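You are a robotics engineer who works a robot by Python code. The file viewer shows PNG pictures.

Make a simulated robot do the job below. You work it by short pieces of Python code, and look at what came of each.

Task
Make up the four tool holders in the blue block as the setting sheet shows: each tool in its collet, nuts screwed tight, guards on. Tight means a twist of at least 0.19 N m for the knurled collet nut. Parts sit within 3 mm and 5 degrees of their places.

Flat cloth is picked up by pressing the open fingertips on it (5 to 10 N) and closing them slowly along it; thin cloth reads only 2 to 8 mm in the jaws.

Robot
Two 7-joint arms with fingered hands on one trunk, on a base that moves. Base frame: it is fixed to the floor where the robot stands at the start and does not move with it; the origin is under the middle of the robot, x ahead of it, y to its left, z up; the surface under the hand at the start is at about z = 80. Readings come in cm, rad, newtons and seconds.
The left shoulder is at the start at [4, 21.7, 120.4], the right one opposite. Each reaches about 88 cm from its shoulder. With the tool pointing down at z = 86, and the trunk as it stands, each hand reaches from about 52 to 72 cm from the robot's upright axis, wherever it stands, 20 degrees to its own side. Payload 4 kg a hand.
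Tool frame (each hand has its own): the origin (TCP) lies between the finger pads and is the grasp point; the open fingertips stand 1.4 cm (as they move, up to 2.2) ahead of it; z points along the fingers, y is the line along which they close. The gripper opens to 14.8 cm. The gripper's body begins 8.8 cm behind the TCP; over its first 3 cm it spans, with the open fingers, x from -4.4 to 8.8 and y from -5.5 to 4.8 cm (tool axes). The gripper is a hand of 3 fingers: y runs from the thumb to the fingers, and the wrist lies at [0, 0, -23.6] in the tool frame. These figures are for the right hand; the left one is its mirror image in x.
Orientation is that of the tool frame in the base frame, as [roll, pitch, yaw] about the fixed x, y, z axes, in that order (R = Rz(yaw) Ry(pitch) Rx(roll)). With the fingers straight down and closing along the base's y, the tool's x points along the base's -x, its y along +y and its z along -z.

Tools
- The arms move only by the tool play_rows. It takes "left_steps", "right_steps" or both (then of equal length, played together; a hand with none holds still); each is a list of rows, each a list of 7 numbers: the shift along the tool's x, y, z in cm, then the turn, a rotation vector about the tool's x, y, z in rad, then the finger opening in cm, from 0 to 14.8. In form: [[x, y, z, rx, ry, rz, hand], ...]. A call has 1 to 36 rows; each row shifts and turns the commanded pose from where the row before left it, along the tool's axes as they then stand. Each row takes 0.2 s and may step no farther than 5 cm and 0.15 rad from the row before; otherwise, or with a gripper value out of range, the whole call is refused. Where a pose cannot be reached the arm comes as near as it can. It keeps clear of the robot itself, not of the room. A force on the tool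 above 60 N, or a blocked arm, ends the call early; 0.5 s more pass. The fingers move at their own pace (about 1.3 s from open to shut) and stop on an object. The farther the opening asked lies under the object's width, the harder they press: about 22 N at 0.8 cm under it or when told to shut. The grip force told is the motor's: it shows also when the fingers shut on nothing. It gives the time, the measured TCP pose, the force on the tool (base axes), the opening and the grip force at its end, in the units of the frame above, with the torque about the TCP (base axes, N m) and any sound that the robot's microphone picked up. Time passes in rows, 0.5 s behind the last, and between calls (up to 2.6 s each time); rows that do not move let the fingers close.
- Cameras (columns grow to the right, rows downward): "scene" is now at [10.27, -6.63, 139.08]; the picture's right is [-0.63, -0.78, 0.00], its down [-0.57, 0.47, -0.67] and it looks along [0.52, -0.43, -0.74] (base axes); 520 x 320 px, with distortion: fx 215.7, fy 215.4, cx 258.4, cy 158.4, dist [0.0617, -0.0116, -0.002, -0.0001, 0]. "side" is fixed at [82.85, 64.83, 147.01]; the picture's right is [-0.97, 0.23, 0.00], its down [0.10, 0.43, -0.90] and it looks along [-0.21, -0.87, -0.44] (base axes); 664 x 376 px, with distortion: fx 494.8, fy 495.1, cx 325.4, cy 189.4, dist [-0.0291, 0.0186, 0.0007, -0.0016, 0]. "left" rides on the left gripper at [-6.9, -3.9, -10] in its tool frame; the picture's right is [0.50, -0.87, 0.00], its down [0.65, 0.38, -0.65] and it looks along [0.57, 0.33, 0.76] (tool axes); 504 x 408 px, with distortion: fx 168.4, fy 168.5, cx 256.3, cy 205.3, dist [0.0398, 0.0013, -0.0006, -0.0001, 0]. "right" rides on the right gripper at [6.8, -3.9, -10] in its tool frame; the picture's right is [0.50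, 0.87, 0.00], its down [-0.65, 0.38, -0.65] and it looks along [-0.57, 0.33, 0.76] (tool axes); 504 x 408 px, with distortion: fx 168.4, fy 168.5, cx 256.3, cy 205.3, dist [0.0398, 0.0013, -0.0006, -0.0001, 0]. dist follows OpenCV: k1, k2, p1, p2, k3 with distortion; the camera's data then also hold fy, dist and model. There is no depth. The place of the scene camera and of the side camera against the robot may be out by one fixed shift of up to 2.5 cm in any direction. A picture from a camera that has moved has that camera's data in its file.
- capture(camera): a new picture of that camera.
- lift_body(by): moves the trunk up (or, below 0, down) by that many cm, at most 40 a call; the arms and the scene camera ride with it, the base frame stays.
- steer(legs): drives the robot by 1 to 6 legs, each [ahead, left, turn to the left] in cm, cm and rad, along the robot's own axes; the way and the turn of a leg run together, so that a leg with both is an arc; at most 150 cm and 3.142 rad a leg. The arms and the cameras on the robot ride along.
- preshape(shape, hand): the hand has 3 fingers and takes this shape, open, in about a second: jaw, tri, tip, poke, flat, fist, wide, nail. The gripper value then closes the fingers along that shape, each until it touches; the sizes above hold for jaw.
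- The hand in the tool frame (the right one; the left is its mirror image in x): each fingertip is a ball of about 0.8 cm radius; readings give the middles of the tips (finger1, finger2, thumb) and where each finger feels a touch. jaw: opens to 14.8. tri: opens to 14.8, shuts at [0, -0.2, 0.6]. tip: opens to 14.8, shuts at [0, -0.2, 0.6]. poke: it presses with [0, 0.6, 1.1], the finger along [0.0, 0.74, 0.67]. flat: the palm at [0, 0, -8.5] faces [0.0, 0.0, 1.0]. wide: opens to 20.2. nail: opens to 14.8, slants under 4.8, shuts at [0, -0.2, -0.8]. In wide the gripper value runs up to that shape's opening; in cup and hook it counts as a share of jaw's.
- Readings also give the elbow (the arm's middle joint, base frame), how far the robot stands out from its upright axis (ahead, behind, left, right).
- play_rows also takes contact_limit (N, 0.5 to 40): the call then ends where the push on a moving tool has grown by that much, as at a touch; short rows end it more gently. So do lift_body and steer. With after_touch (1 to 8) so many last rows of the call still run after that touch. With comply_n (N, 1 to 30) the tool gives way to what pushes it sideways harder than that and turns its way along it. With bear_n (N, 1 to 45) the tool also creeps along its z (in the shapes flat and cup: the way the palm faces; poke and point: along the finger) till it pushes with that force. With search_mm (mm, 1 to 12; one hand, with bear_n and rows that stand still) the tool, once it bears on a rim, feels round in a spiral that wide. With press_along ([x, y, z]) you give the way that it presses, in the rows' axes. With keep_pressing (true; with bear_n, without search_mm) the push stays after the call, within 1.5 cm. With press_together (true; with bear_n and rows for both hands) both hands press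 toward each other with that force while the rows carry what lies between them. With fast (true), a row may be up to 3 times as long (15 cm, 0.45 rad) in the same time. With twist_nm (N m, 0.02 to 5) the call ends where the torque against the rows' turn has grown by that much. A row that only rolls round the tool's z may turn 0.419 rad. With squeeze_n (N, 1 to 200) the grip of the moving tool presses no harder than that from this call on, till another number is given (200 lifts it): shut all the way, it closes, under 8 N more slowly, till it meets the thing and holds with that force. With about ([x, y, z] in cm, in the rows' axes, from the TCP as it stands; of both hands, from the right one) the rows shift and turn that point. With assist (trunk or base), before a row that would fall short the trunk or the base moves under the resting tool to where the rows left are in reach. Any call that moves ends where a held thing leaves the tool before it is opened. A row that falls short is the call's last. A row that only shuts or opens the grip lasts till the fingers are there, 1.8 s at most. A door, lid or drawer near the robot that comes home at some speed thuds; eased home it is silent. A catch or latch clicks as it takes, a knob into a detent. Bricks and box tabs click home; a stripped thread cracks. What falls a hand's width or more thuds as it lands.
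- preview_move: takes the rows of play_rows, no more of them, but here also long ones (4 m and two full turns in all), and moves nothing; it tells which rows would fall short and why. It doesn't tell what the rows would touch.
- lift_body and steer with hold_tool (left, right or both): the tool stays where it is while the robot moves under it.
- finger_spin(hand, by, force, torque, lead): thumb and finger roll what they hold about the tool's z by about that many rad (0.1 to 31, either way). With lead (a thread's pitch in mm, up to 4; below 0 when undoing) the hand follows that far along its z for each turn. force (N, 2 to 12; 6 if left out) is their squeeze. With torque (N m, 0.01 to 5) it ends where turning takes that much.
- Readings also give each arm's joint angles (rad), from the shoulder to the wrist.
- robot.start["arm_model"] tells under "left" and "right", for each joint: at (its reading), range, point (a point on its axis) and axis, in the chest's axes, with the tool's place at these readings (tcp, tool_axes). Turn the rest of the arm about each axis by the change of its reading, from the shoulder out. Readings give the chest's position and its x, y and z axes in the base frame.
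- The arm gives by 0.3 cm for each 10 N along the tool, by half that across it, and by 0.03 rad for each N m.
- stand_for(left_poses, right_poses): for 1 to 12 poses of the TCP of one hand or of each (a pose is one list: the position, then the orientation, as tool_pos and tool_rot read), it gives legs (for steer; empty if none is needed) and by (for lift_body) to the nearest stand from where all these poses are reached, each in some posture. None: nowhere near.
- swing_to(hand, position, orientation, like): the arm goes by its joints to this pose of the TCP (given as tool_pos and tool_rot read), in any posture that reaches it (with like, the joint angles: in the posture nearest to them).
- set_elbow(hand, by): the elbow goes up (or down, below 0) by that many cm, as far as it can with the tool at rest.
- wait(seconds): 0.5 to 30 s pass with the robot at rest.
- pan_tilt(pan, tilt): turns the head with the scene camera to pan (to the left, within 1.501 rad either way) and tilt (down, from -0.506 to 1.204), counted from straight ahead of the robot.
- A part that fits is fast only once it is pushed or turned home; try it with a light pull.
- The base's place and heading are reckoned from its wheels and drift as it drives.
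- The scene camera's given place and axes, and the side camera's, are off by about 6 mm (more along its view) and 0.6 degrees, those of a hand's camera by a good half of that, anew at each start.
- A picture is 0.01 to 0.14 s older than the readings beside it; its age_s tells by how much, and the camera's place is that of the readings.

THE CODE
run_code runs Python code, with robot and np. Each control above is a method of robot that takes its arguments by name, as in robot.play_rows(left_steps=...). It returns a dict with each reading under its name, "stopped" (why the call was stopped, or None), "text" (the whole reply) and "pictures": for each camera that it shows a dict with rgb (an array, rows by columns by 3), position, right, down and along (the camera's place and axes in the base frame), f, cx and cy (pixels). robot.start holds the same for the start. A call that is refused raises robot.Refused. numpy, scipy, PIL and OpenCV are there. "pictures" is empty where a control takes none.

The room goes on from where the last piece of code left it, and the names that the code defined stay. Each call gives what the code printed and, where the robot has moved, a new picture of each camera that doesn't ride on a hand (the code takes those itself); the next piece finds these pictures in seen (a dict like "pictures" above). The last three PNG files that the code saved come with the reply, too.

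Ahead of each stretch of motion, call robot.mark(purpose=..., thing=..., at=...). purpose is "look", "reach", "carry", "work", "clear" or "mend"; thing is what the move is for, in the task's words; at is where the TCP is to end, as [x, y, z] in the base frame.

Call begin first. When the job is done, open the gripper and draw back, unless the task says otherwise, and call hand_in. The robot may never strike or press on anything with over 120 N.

Request:
begin()

```text
The code runs in /workdir/runs/start0.
clock: 0.0
left_tool_pos: [44.99, -6.4, 108.11]
left_tool_rot: [3.14, 0.0, 3.141]
left_ft_force: [0.2, 1.0, 1.1]
left_torque: [0.0, -0.02, 0.02]
left_width: 14.79
left_grasp_force: 0.0
left_shape: jaw
left_fingertips: [[-7.09, 4.13, 0.59], [7.08, 4.06, 0.58], [-0.02, -8.19, 0.65]]
left_joint angles: [1.859, 0.073, -1.587, 1.56, -1.908, 1.92, -0.705]
left_elbow: [39.53, 21.42, 130.73]
right_tool_pos: [31.72, -43.06, 111.27]
right_tool_rot: [3.14, -0.002, 3.141]
right_ft_force: [-0.2, -0.6, -0.6]
right_torque: [0.03, 0.04, -0.01]
right_width: 14.81
right_grasp_force: 0.0
right_shape: jaw
right_fingertips: [[7.15, 4.18, 0.64], [-7.11, 4.15, 0.58], [-0.01, -8.23, 0.51]]
right_joint angles: [0.073, 2.124, -0.012, 2.119, -1.538, 1.611, 1.557]
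right_elbow: [5.65, -53.16, 139.69]
trunk travel left (down, up): [-37.5, 13.1]
robot x, y, heading: [-0.09, -0.06, -0.002]
stands out: [54.3, 27.6, 28.0, 61.0]
chest position: [0.36, -0.19, 120.35]
chest axes: [[1.0, 0.0, -0.0036], [0.0, 1.0, 0.0021], [0.0036, -0.0021, 1.0]]
head pan, tilt: [-0.684, 0.827]
at 0 s; pictures: scene, side
```

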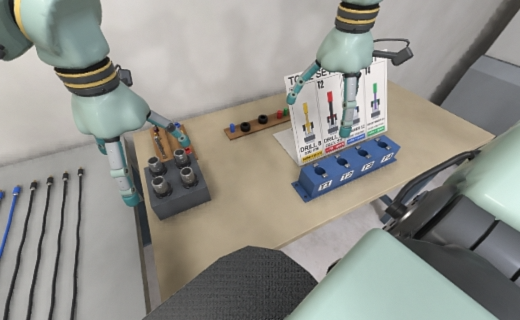

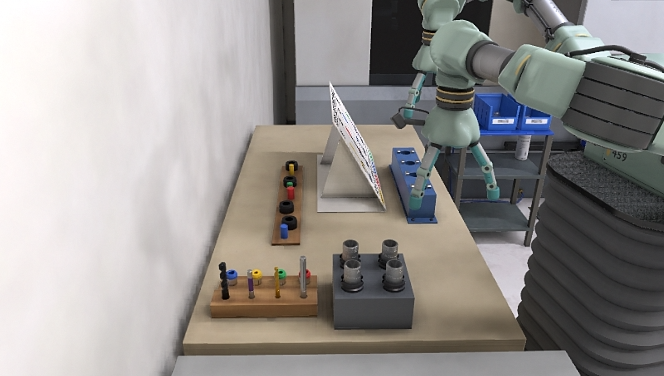

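```python
from PIL import Image
import cv2, os, json
P={}
for c in ['scene','side','left','right']:
    r=robot.capture(camera=c)
    P[c]=r['pictures'][c]
    print(c,{k:v for k,v in P[c].items() if k!='rgb'})
def save(name,img,s=1,box=None):
    im=Image.fromarray(img)
    if box: im=im.crop(box)
    im=im.resize((int(im.width*s),int(im.height*s)),Image.LANCZOS)
    im.save(name)
save('a.png',P['scene']['rgb'],3)
save('b.png',P['left']['rgb'],2.5)
save('c.png',P['right']['rgb'],2.5)
print(robot.start.keys())
print(robot.start['arm_model'])
```

```text
scene {'position': array([ 10.27,  -6.63, 139.08]), 'right': array([-6.319e-01, -7.750e-01,  6.000e-04]), 'down': array([-0.5727,  0.4663, -0.6742]), 'along': array([ 0.5223, -0.4264, -0.7385]), 'f': 215.7, 'cx': 258.4, 'cy': 158.4, 'fy': 215.4, 'dist': array([ 0.0617, -0.0116, -0.002 , -0.0001,  0.    ]), 'model': 'radial', 'age_s': 0.042}
side {'position': array([ 82.85,  64.83, 147.01]), 'right': array([-0.9734,  0.2292,  0.    ]), 'down': array([ 0.1005,  0.4267, -0.8988]), 'along': array([-0.206 , -0.8749, -0.4384]), 'f': 494.8, 'cx': 325.4, 'cy': 189.4, 'fy': 495.1, 'dist': array([-0.0291,  0.0186,  0.0007, -0.0016,  0.    ]), 'model': 'radial', 'age_s': 0.038}
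left {'position': array([ 51.63, -10.3 , 118.1 ]), 'right': array([-4.993e-01, -8.665e-01, -1.000e-04]), 'down': array([-0.6542,  0.3769,  0.6557]), 'along': array([-0.568 ,  0.3275, -0.755 ]), 'f': 168.4, 'cx': 256.3, 'cy': 205.3, 'fy': 168.5, 'dist': array([ 0.0398,  0.0013, -0.0006, -0.0001,  0.    ]), 'model': 'radial', 'age_s': 0.015}
right {'position': array([ 24.95, -46.97, 121.29]), 'right': array([-0.499 ,  0.8667,  0.002 ]), 'down': array([0.6575, 0.3771, 0.6523]), 'along': array([ 0.5645,  0.3267, -0.7579]), 'f': 168.4, 'cx': 256.3, 'cy': 205.3, 'fy': 168.5, 'dist': array([ 0.0398,  0.0013, -0.0006, -0.0001,  0.    ]), 'model': 'radial', 'age_s': 0.033}
dict_keys(['stopped', 'text', 'clock', 'left_tool_pos', 'left_tool_rot', 'left_ft_force', 'left_torque', 'left_width', 'left_grasp_force', 'left_shape', 'left_fingertips', 'left_joint angles', 'left_elbow', 'right_tool_pos', 'right_tool_rot', 'right_ft_force', 'right_torque', 'right_width', 'right_grasp_force', 'right_shape', 'right_fingertips', 'right_joint angles', 'right_elbow', 'trunk travel left (down, up)', 'robot x, y, heading', 'stands out', 'chest position', 'chest axes', 'head pan, tilt', 'pictures', 'arm_model'])
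{'left': {'at': [1.85878, 0.07278, -1.58703, 1.5598, -1.90695, 1.92073, -0.70564], 'range': [[-1.15192, 2.96706], [-0.40143, 2.56563], [-2.56563, 2.56563], [0.03491, 2.51327], [-2.86234, 2.86234], [-2.86234, 2.86234], [-3.00197, 3.00197]], 'point': [[3.57, 14.9, 0.06], [3.57, 21.91, 0.05], [14.03, 22.71, 3.19], [38.68, 21.59, 10.54], [42.3, 12.99, 11.49], [43.9, -5.83, 11.69], [43.94, -5.85, 6.19]], 'axis': [[0.0, -1.0, 0.0021], [-0.2875, 0.002, 0.9578], [-0.9552, -0.0733, -0.2866], [0.2863, 0.0142, -0.958], [-0.0848, 0.9963, -0.0106], [0.6559, 0.5632, 0.5025], [-0.0064, 0.0032, 1.0]], 'slides': [False, False, False, False, False, False, False], 'tcp': [44.05, -5.91, -11.87], 'tool_axes': [[-1.0, -0.0001, -0.0064], [-0.0001, 1.0, -0.0032], [0.0064, -0.0032, -1.0]]}, 'right': {'at': [0.07348, 2.12407, -0.01169, 2.11831, -1.53764, 1.61059, 1.55631], 'range': [[-1.15192, 2.96706], [-0.40143, 2.56563], [-2.56563, 2.56563], [0.03491, 2.51327], [-2.86234, 2.86234], [-2.86234, 2.86234], [-3.00197, 3.00197]], 'point': [[3.57, -14.39, 0.13], [3.57, -21.4, 0.14], [3.12, -30.71, 5.9], [5.09, -52.45, 19.54], [14.3, -50.76, 19.07], [30.79, -42.5, 14.99], [30.83, -42.51, 9.49]], 'axis': [[0.0, -1.0, 0.0021], [-0.997, -0.0002, -0.077], [-0.0405, -0.8497, 0.5256], [-0.0539, 0.5272, 0.8481], [0.8729, 0.4372, -0.2163], [0.0155, 0.8644, -0.5025], [0.0061, -0.0028, -1.0]], 'slides': [False, False, False, False, False, False, False], 'tcp': [30.94, -42.56, -8.58], 'tool_axes': [[-1.0, -0.0001, -0.0061], [-0.0001, 1.0, -0.0028], [0.0061, -0.0028, -1.0]]}}
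at 0 s; pictures: a.png, b.png, c.png
```

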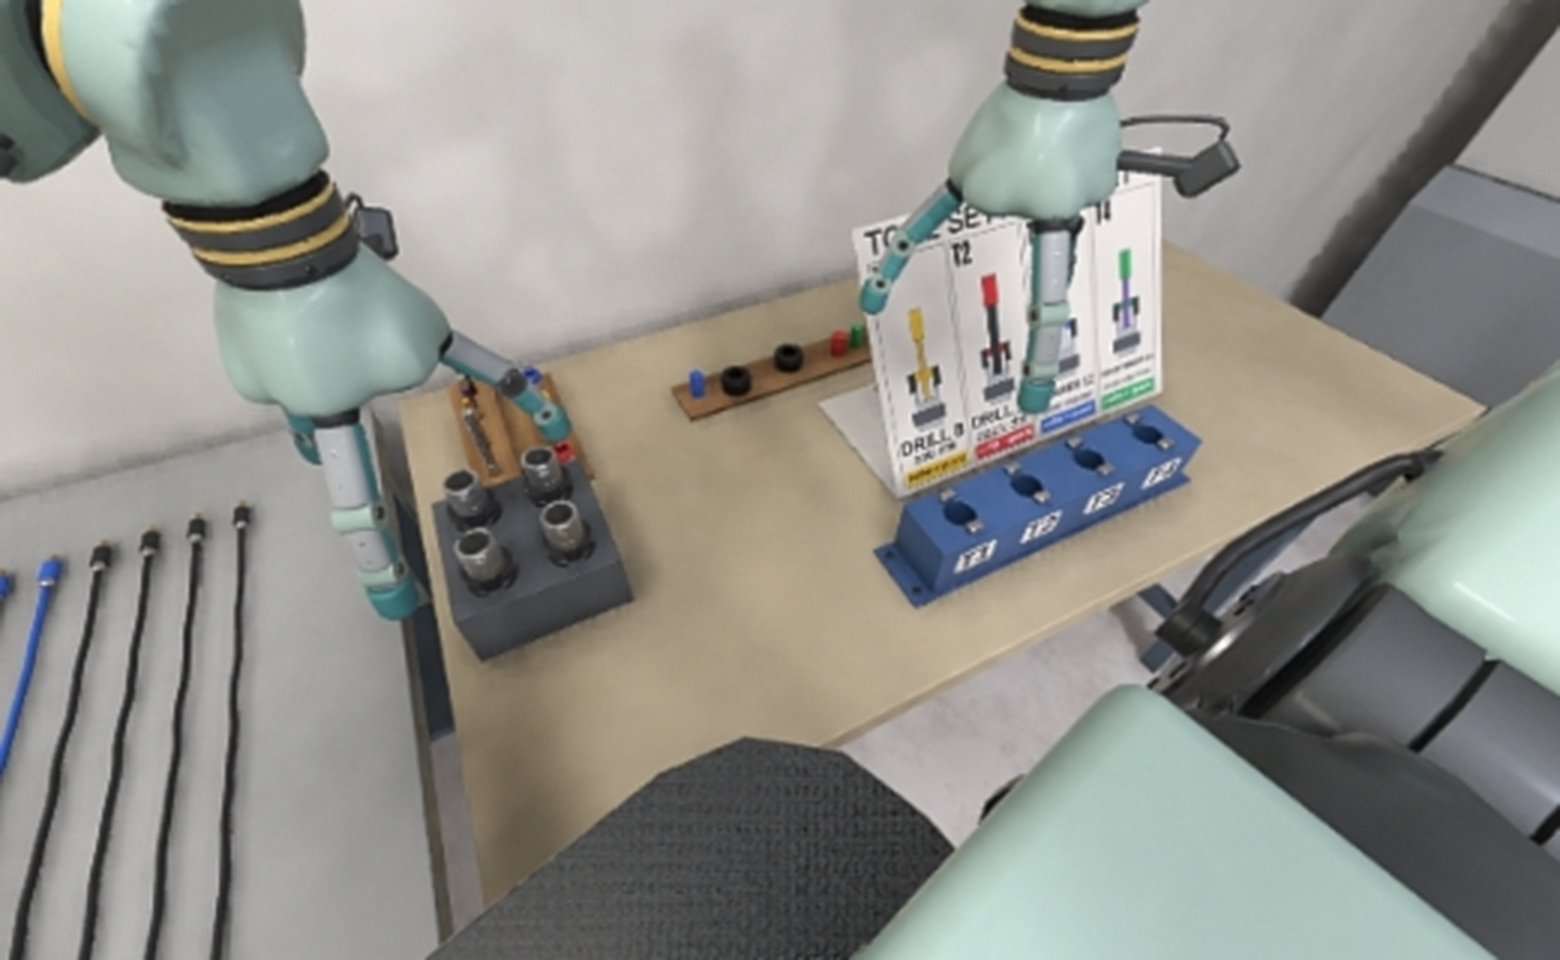

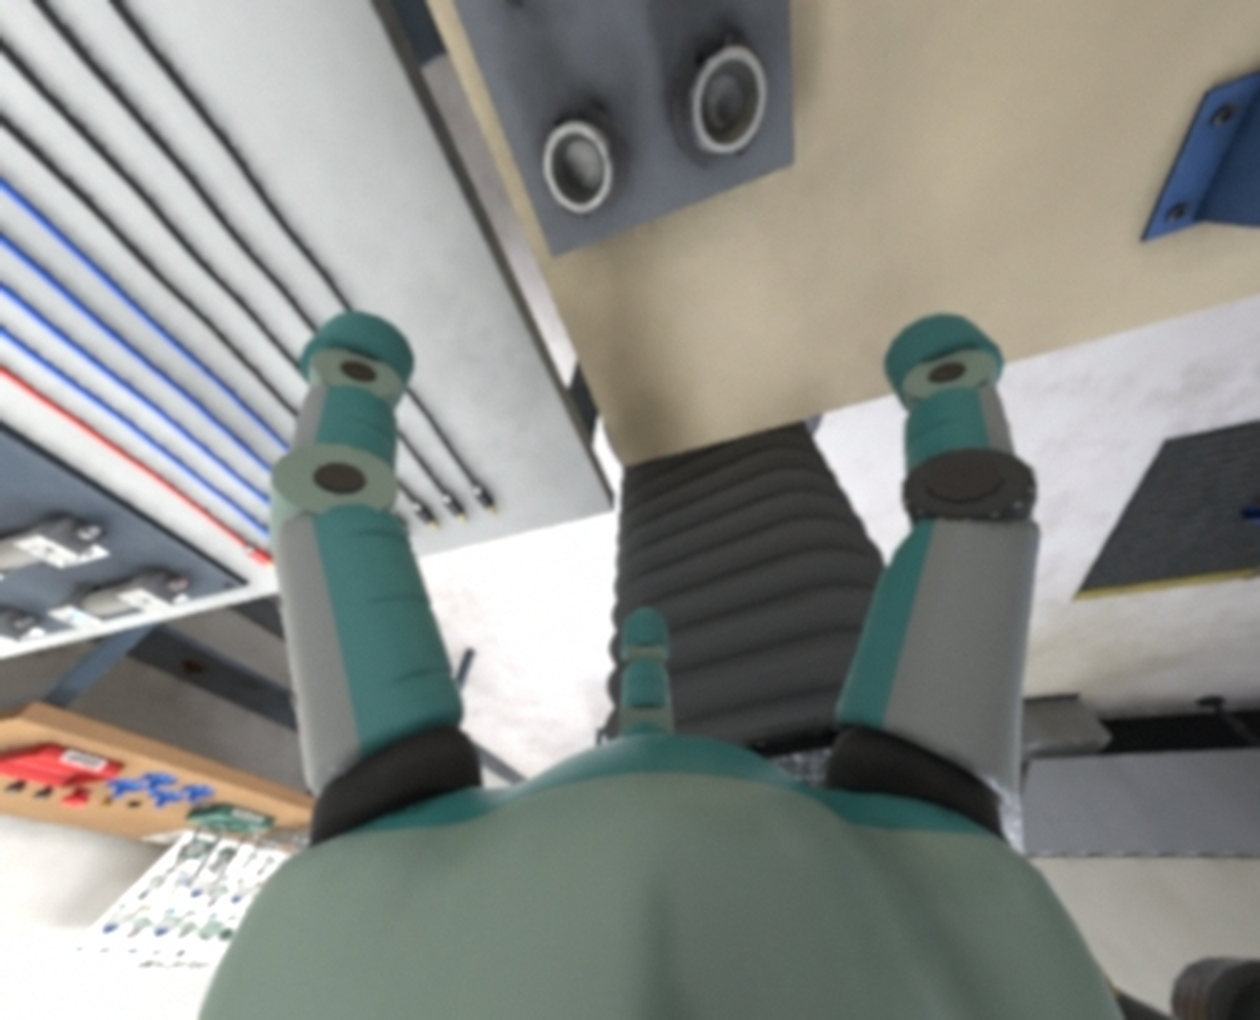

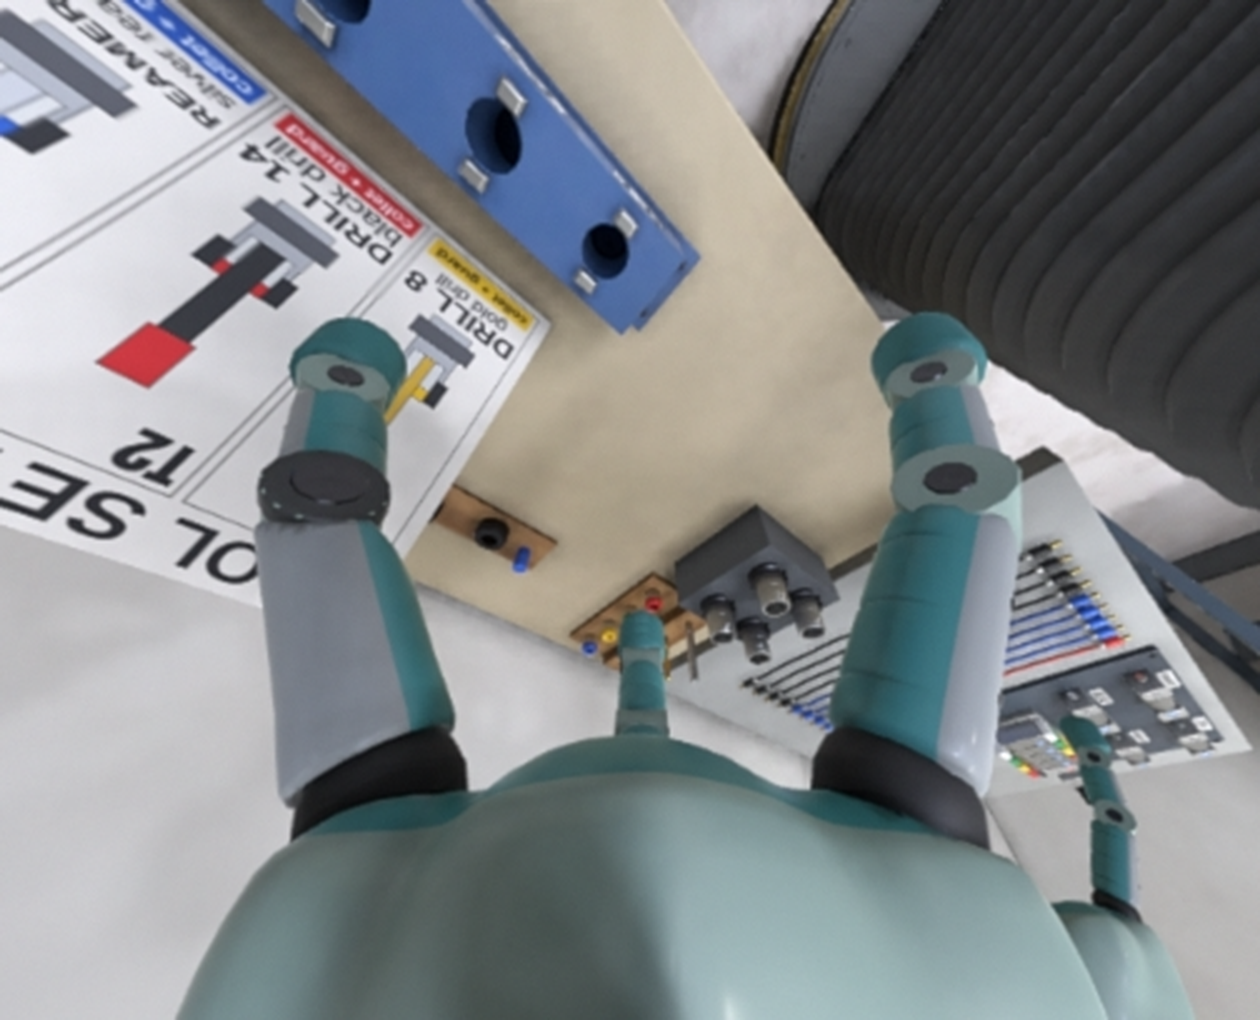

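```python
save('a.png',P['side']['rgb'],6,(195,225,425,345))
save('b.png',P['side']['rgb'],7,(255,120,455,255))
save('c.png',P['scene']['rgb'],9,(275,45,410,205))
```

```text
at 0 s; pictures: a.png, b.png, c.png
```

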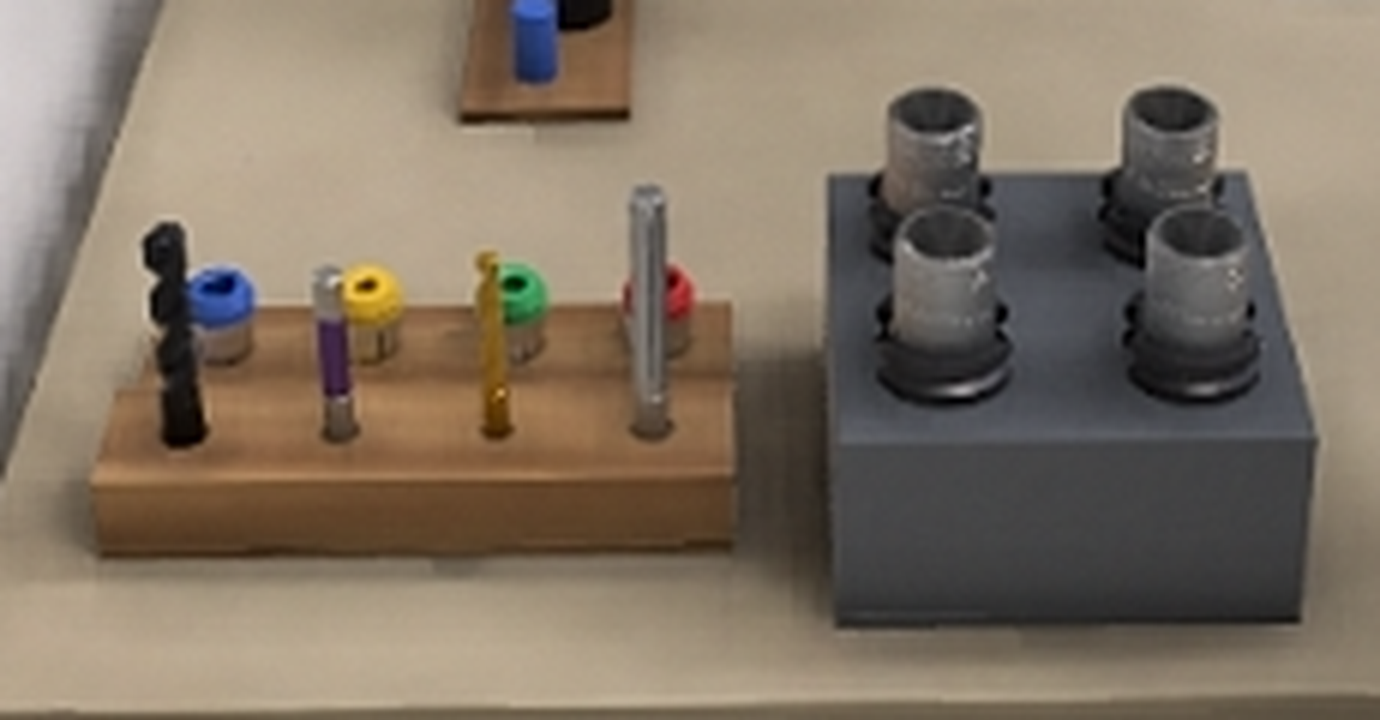

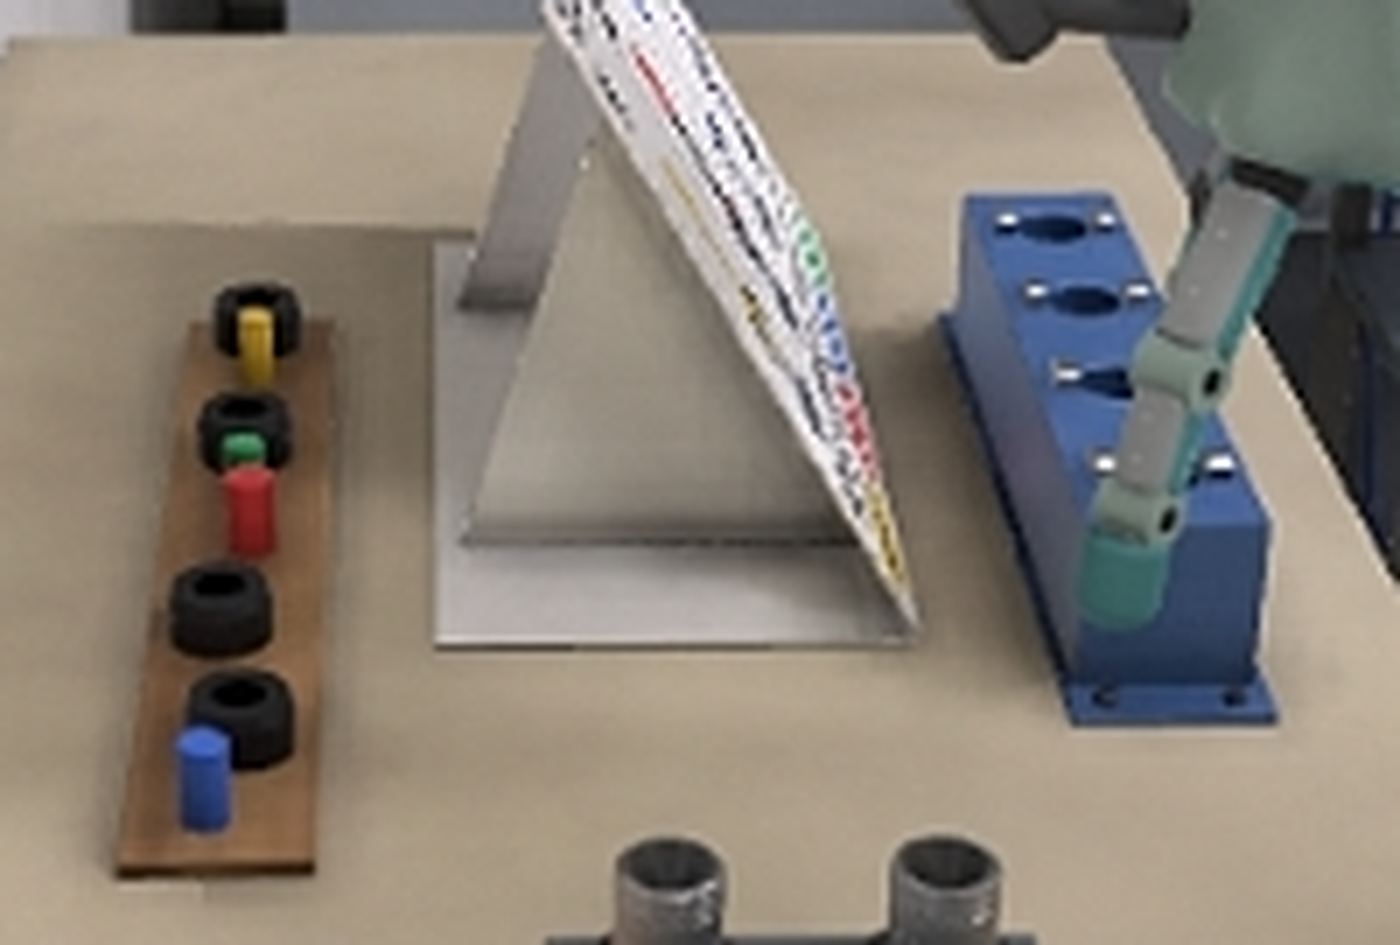

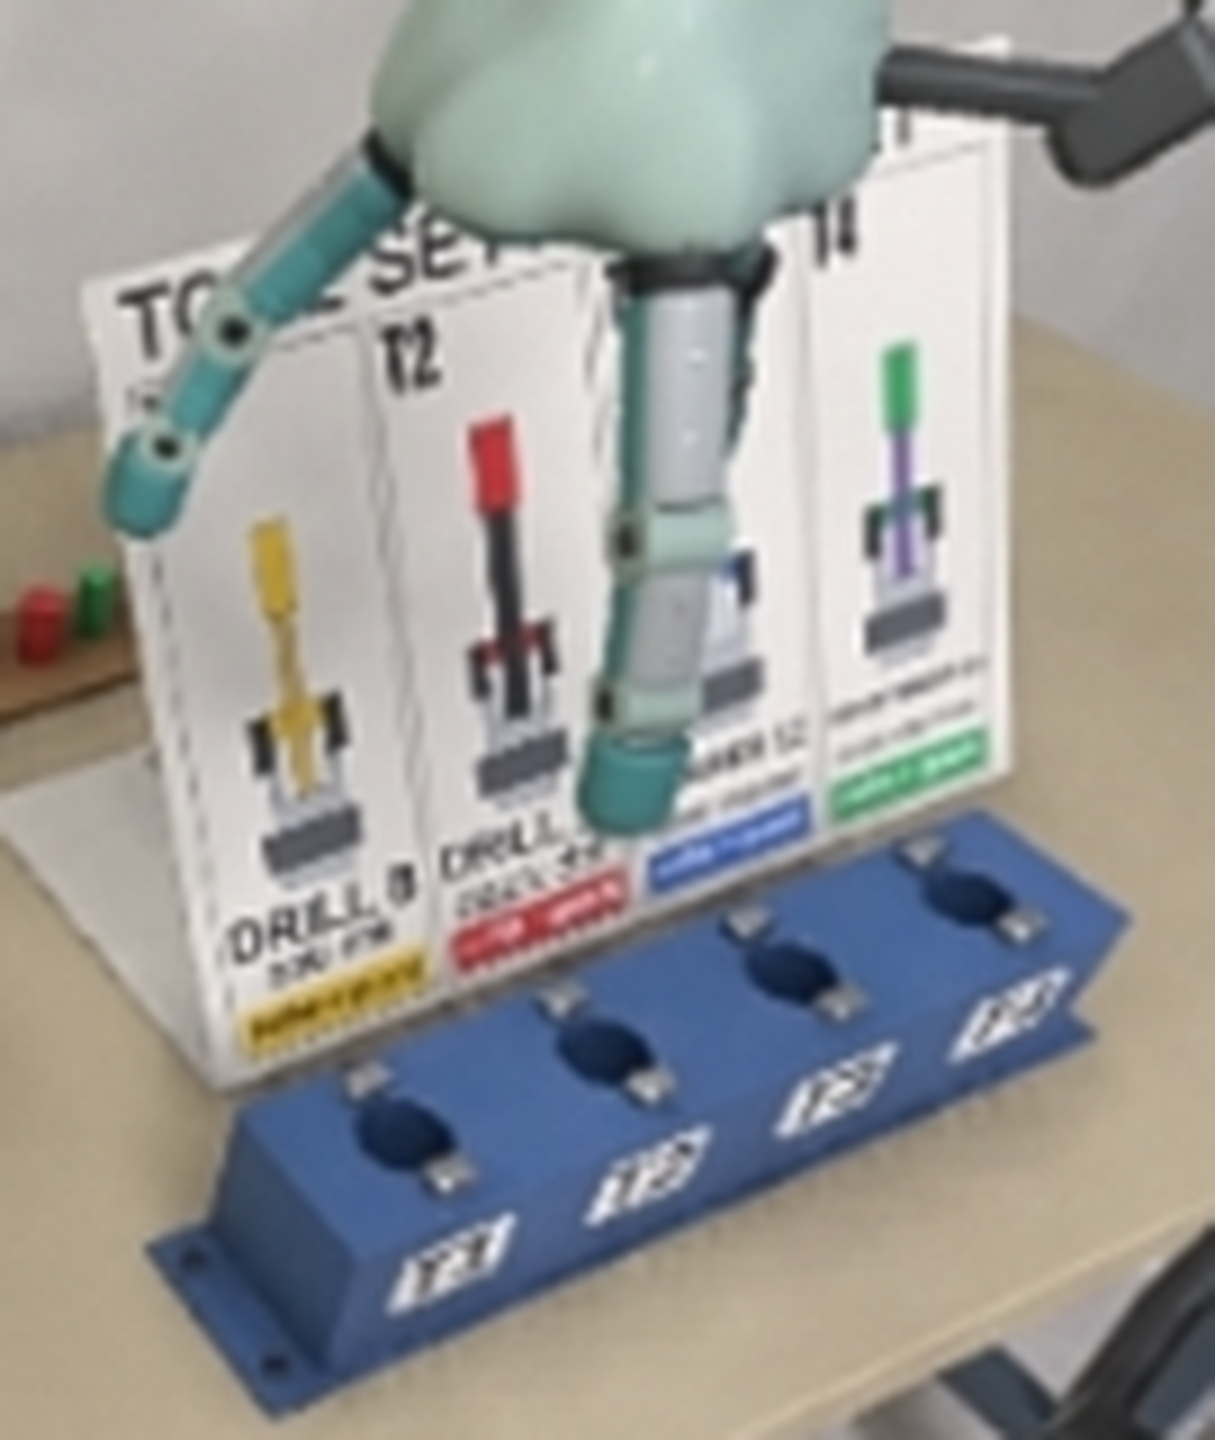

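```python
from scipy.spatial.transform import Rotation as Rot
from scipy.optimize import least_squares
np.set_printoptions(precision=3,suppress=True,linewidth=160)
def Kof(p): return np.array([[p['f'],0,p['cx']],[0,p['fy'],p['cy']],[0,0,1.]])
def Rof(p):
    M=np.array([p['right'],p['down'],p['along']]).T
    u,s,vt=np.linalg.svd(M); return u@vt
def ray(p,uv):
    n=cv2.undistortPoints(np.array([[uv]],float),Kof(p),np.array(p['dist'],float))[0,0]
    d=Rof(p)@np.array([n[0],n[1],1.]); return np.array(p['position'],float),d/np.linalg.norm(d)
def proj(p,X):
    X=np.atleast_2d(np.array(X,float)); c=(X-p['position'])@Rof(p)
    x=c[:,0]/c[:,2]; y=c[:,1]/c[:,2]; k1,k2,p1,p2,k3=p['dist']; r2=x*x+y*y
    f=1+k1*r2+k2*r2*r2+k3*r2**3
    xd=x*f+2*p1*x*y+p2*(r2+2*x*x); yd=y*f+p1*(r2+2*y*y)+2*p2*x*y
    return np.stack([p['f']*xd+p['cx'],p['fy']*yd+p['cy']],1)
def onz(p,uv,z):
    o,d=ray(p,uv); return o+d*(z-o[2])/d[2]
def tri(obs):
    A=np.zeros((3,3));b=np.zeros(3)
    for p,uv in obs:
        o,d=ray(p,uv); M=np.eye(3)-np.outer(d,d); A+=M;b+=M@o
    X=np.linalg.solve(A,b)
    return X,[np.round(proj(p,X)[0]-uv,1) for p,uv in obs]
def px(u,v,s,x0=0,y0=0): return np.array([(u+.5)/s-.5+x0,(v+.5)/s-.5+y0])
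sc=lambda u,v:(P['scene'],px(u,v,3))
sc9=lambda u,v:(P['scene'],px(u,v,9,275,45))
sa=lambda u,v:(P['side'],px(u,v,6,195,225))
sb=lambda u,v:(P['side'],px(u,v,7,255,120))
lf=lambda u,v:(P['left'],px(u,v,2.5))
rt=lambda u,v:(P['right'],px(u,v,2.5))
pts={
'T1':[sc9(405,1133),rt(605,250)],
'T2':[sc9(605,1050),rt(494,135),sb(1115,380)],
'T3':[sc9(790,972),sb(1086,298)],
'T4':[sc9(967,897),sb(1057,226)],
'H_nearL':[sc(476,546),sa(1198,232),lf(578,166),rt(812,632)],
'H_nearR':[sc(560,515),sa(1170,108),lf(730,100),rt(776,607)],
'H_farL':[sc(461,485),sa(945,232),rt(760,657)],
'H_farR':[sc(539,460),sa(935,108),rt(722,636)],
'gblue':[sc(697,374),sb(203,742),rt(521,567)],
'nut1':[sc(736,374),sb(240,688),rt(489,538)],
'nut2':[sc(789,351),sb(220,582)],
'gred':[sc(839,335),sb(248,482)],
'ggreen':[sc(857,328),sb(243,445)],
'cred':[sc(564,450),sa(660,285),rt(654,604)],
'cblue':[sc(532,373),sa(220,285),rt(590,649)],
'blockcornerbottom':[sc9(275,1417),sb(1277,722),lf(1143,240)],
'blockcornerbottom2':[sc9(143,1248),sb(1070,722)],
'sheetBL':[sc9(222,1090),sb(920,635),rt(550,322)],
'sheetTL':[sc9(82,280),(P['side'],np.array([329.5,86]))],
'greyNRtop':[sa(1248,173),lf(794,160),rt(755,552)],
'greyNLtop':[sa(1317,437),lf(552,256)],
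'stripcorner':[sc(692,418),sb(314,872),rt(556,545)],
}
for k,o in pts.items():
    X,e=tri(o); print(k,X,e)
for uv in [(253,126),(424,126),(525,345),(184,345)]:
    print(onz(P['side'],uv,80))
print(onz(P['scene'],px(1485,408,3),80),onz(P['scene'],px(400,400,3),80),onz(P['scene'],px(840,745,3),80),onz(P['left'],px(625,465,2.5),80))
```

```text
T1 [ 30.438 -46.431  89.175] [array([-0.3, -0.2]), array([ 0.1, -0.7])]
T2 [ 28.736 -54.272  89.3  ] [array([-1.1, -0.4]), array([-1.3, -2.5]), array([0.7, 0.1])]
T3 [ 26.741 -62.643  89.222] [array([ 0.1, -0.4]), array([0.2, 0.3])]
T4 [ 24.907 -70.696  89.275] [array([ 0.1, -0.3]), array([0.1, 0.2])]
H_nearL [52.31  -7.854 93.169] [array([0.7, 1. ]), array([0.2, 1.8]), array([ 3.3, -4. ]), array([1.1, 2.2])]
H_nearR [ 50.775 -14.731  93.235] [array([0.2, 1.6]), array([0.1, 2.1]), array([ 6.7, -6.3]), array([1. , 2.4])]
H_farL [59.899 -9.777 93.133] [array([1.7, 0.9]), array([1. , 1.6]), array([-0.4,  2.2])]
H_farR [ 58.343 -16.763  93.241] [array([1.6, 0.7]), array([0.5, 1.5]), array([-0.2,  2.2])]
gblue [ 68.267 -40.542  85.245] [array([-0.2,  1.5]), array([1.5, 0.6]), array([-2.4,  2. ])]
nut1 [ 66.17  -45.424  84.329] [array([0.1, 1. ]), array([1.4, 1.1]), array([-2.1,  2.1])]
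nut2 [ 65.863 -54.276  84.544] [array([-0.,  0.]), array([-0. , -0.1])]
gred [ 63.531 -61.431  85.239] [array([-0. ,  0.1]), array([-0. , -0.1])]
ggreen [ 63.165 -64.565  85.329] [array([ 0. , -0.2]), array([0.1, 0.2])]
cred [ 66.951 -21.165  84.62 ] [array([0.5, 1.5]), array([1. , 0.5]), array([-1.2,  1.8])]
cblue [ 82.109 -24.268  84.794] [array([0.1, 1.7]), array([1.7, 1. ]), array([-1.8,  2.1])]
blockcornerbottom [ 28.071 -38.911  81.458] [array([-1.4,  1.2]), array([-0.1,  1.3]), array([ 7.7, -1.2])]
blockcornerbottom2 [ 35.694 -40.823  81.809] [array([-0. ,  0.1]), array([-0.1, -0.1])]
sheetBL [ 38.986 -48.183  82.096] [array([-0.3,  0.2]), array([ 0.3, -0.2]), array([-0.6, -0. ])]
sheetTL [ 52.917 -50.89  112.87 ] [array([  1.3, -16.3]), array([ 6.4, 15.7])]
greyNRtop [ 47.127 -17.81   88.301] [array([-3. ,  1.3]), array([ 6.7, -8.7]), array([ 5.4, -0.6])]
greyNLtop [49.869 -3.116 88.737] [array([ 0.1, -0. ]), array([-0.1, -0.2])]
stripcorner [ 65.235 -37.233  81.753] [array([-0.3,  1.2]), array([ 0.5, -0.4]), array([-1.2,  0.8])]
[  67.009 -134.876   80.   ]
[  -2.926 -118.551   80.   ]
[29.989  4.878 80.   ]
[ 92.552 -10.012  80.   ]
[   3.366 -119.027   80.   ] [ 94.97  -10.052  80.   ] [ 23.302 -24.629  80.   ] [29.974  4.258 80.   ]
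at 0 s; pictures: none, as the robot has not moved
```

```python
from PIL import ImageDraw
def Rtool(rpy): return Rot.from_euler('xyz',rpy).as_matrix()
S=robot.start
def tips(r,h):
    R=Rtool(r[h+'_tool_rot']); return np.array(r[h+'_tool_pos'])+np.array(r[h+'_fingertips'])@R.T
def overlay(name,p,s,box=None,pts=(),lines=(),col=(255,0,0),gam=1.0):
    a=p['rgb']
    if gam!=1: a=(255*(a/255.)**gam).astype(np.uint8)
    im=Image.fromarray(a)
    if box is None: box=(0,0,im.width,im.height)
    im=im.crop(box); im=im.resize((int(im.width*s),int(im.height*s)),Image.BICUBIC)
    d=ImageDraw.Draw(im)
    f=lambda uv:((uv[0]-box[0]+.5)*s-.5,(uv[1]-box[1]+.5)*s-.5)
    for X in pts:
        u,v=f(proj(p,X)[0]); d.line([u-5,v,u+5,v],fill=col); d.line([u,v-5,u,v+5],fill=col)
    for L in lines:
        d.line([f(uv) for uv in proj(p,L)],fill=col)
    if name: im.save(name)
    return im
T=list(tips(S,'left'))+list(tips(S,'right'))
overlay('a.png',P['scene'],4,(60,30,420,240),T)
overlay('b.png',P['side'],4,(300,0,664,376),T,gam=0.7)
overlay('c.png',P['right'],3,None,T,gam=0.7)
print(T)
```

```text
[array([ 52.082,  -2.273, 107.527]), array([ 37.912,  -2.335, 107.536]), array([ 45.005, -14.589, 107.447]), array([ 24.571, -38.875, 110.651]), array([ 38.831, -38.913, 110.682]), array([ 31.724, -51.289, 110.747])]
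at 0 s; pictures: a.png, b.png, c.png
```

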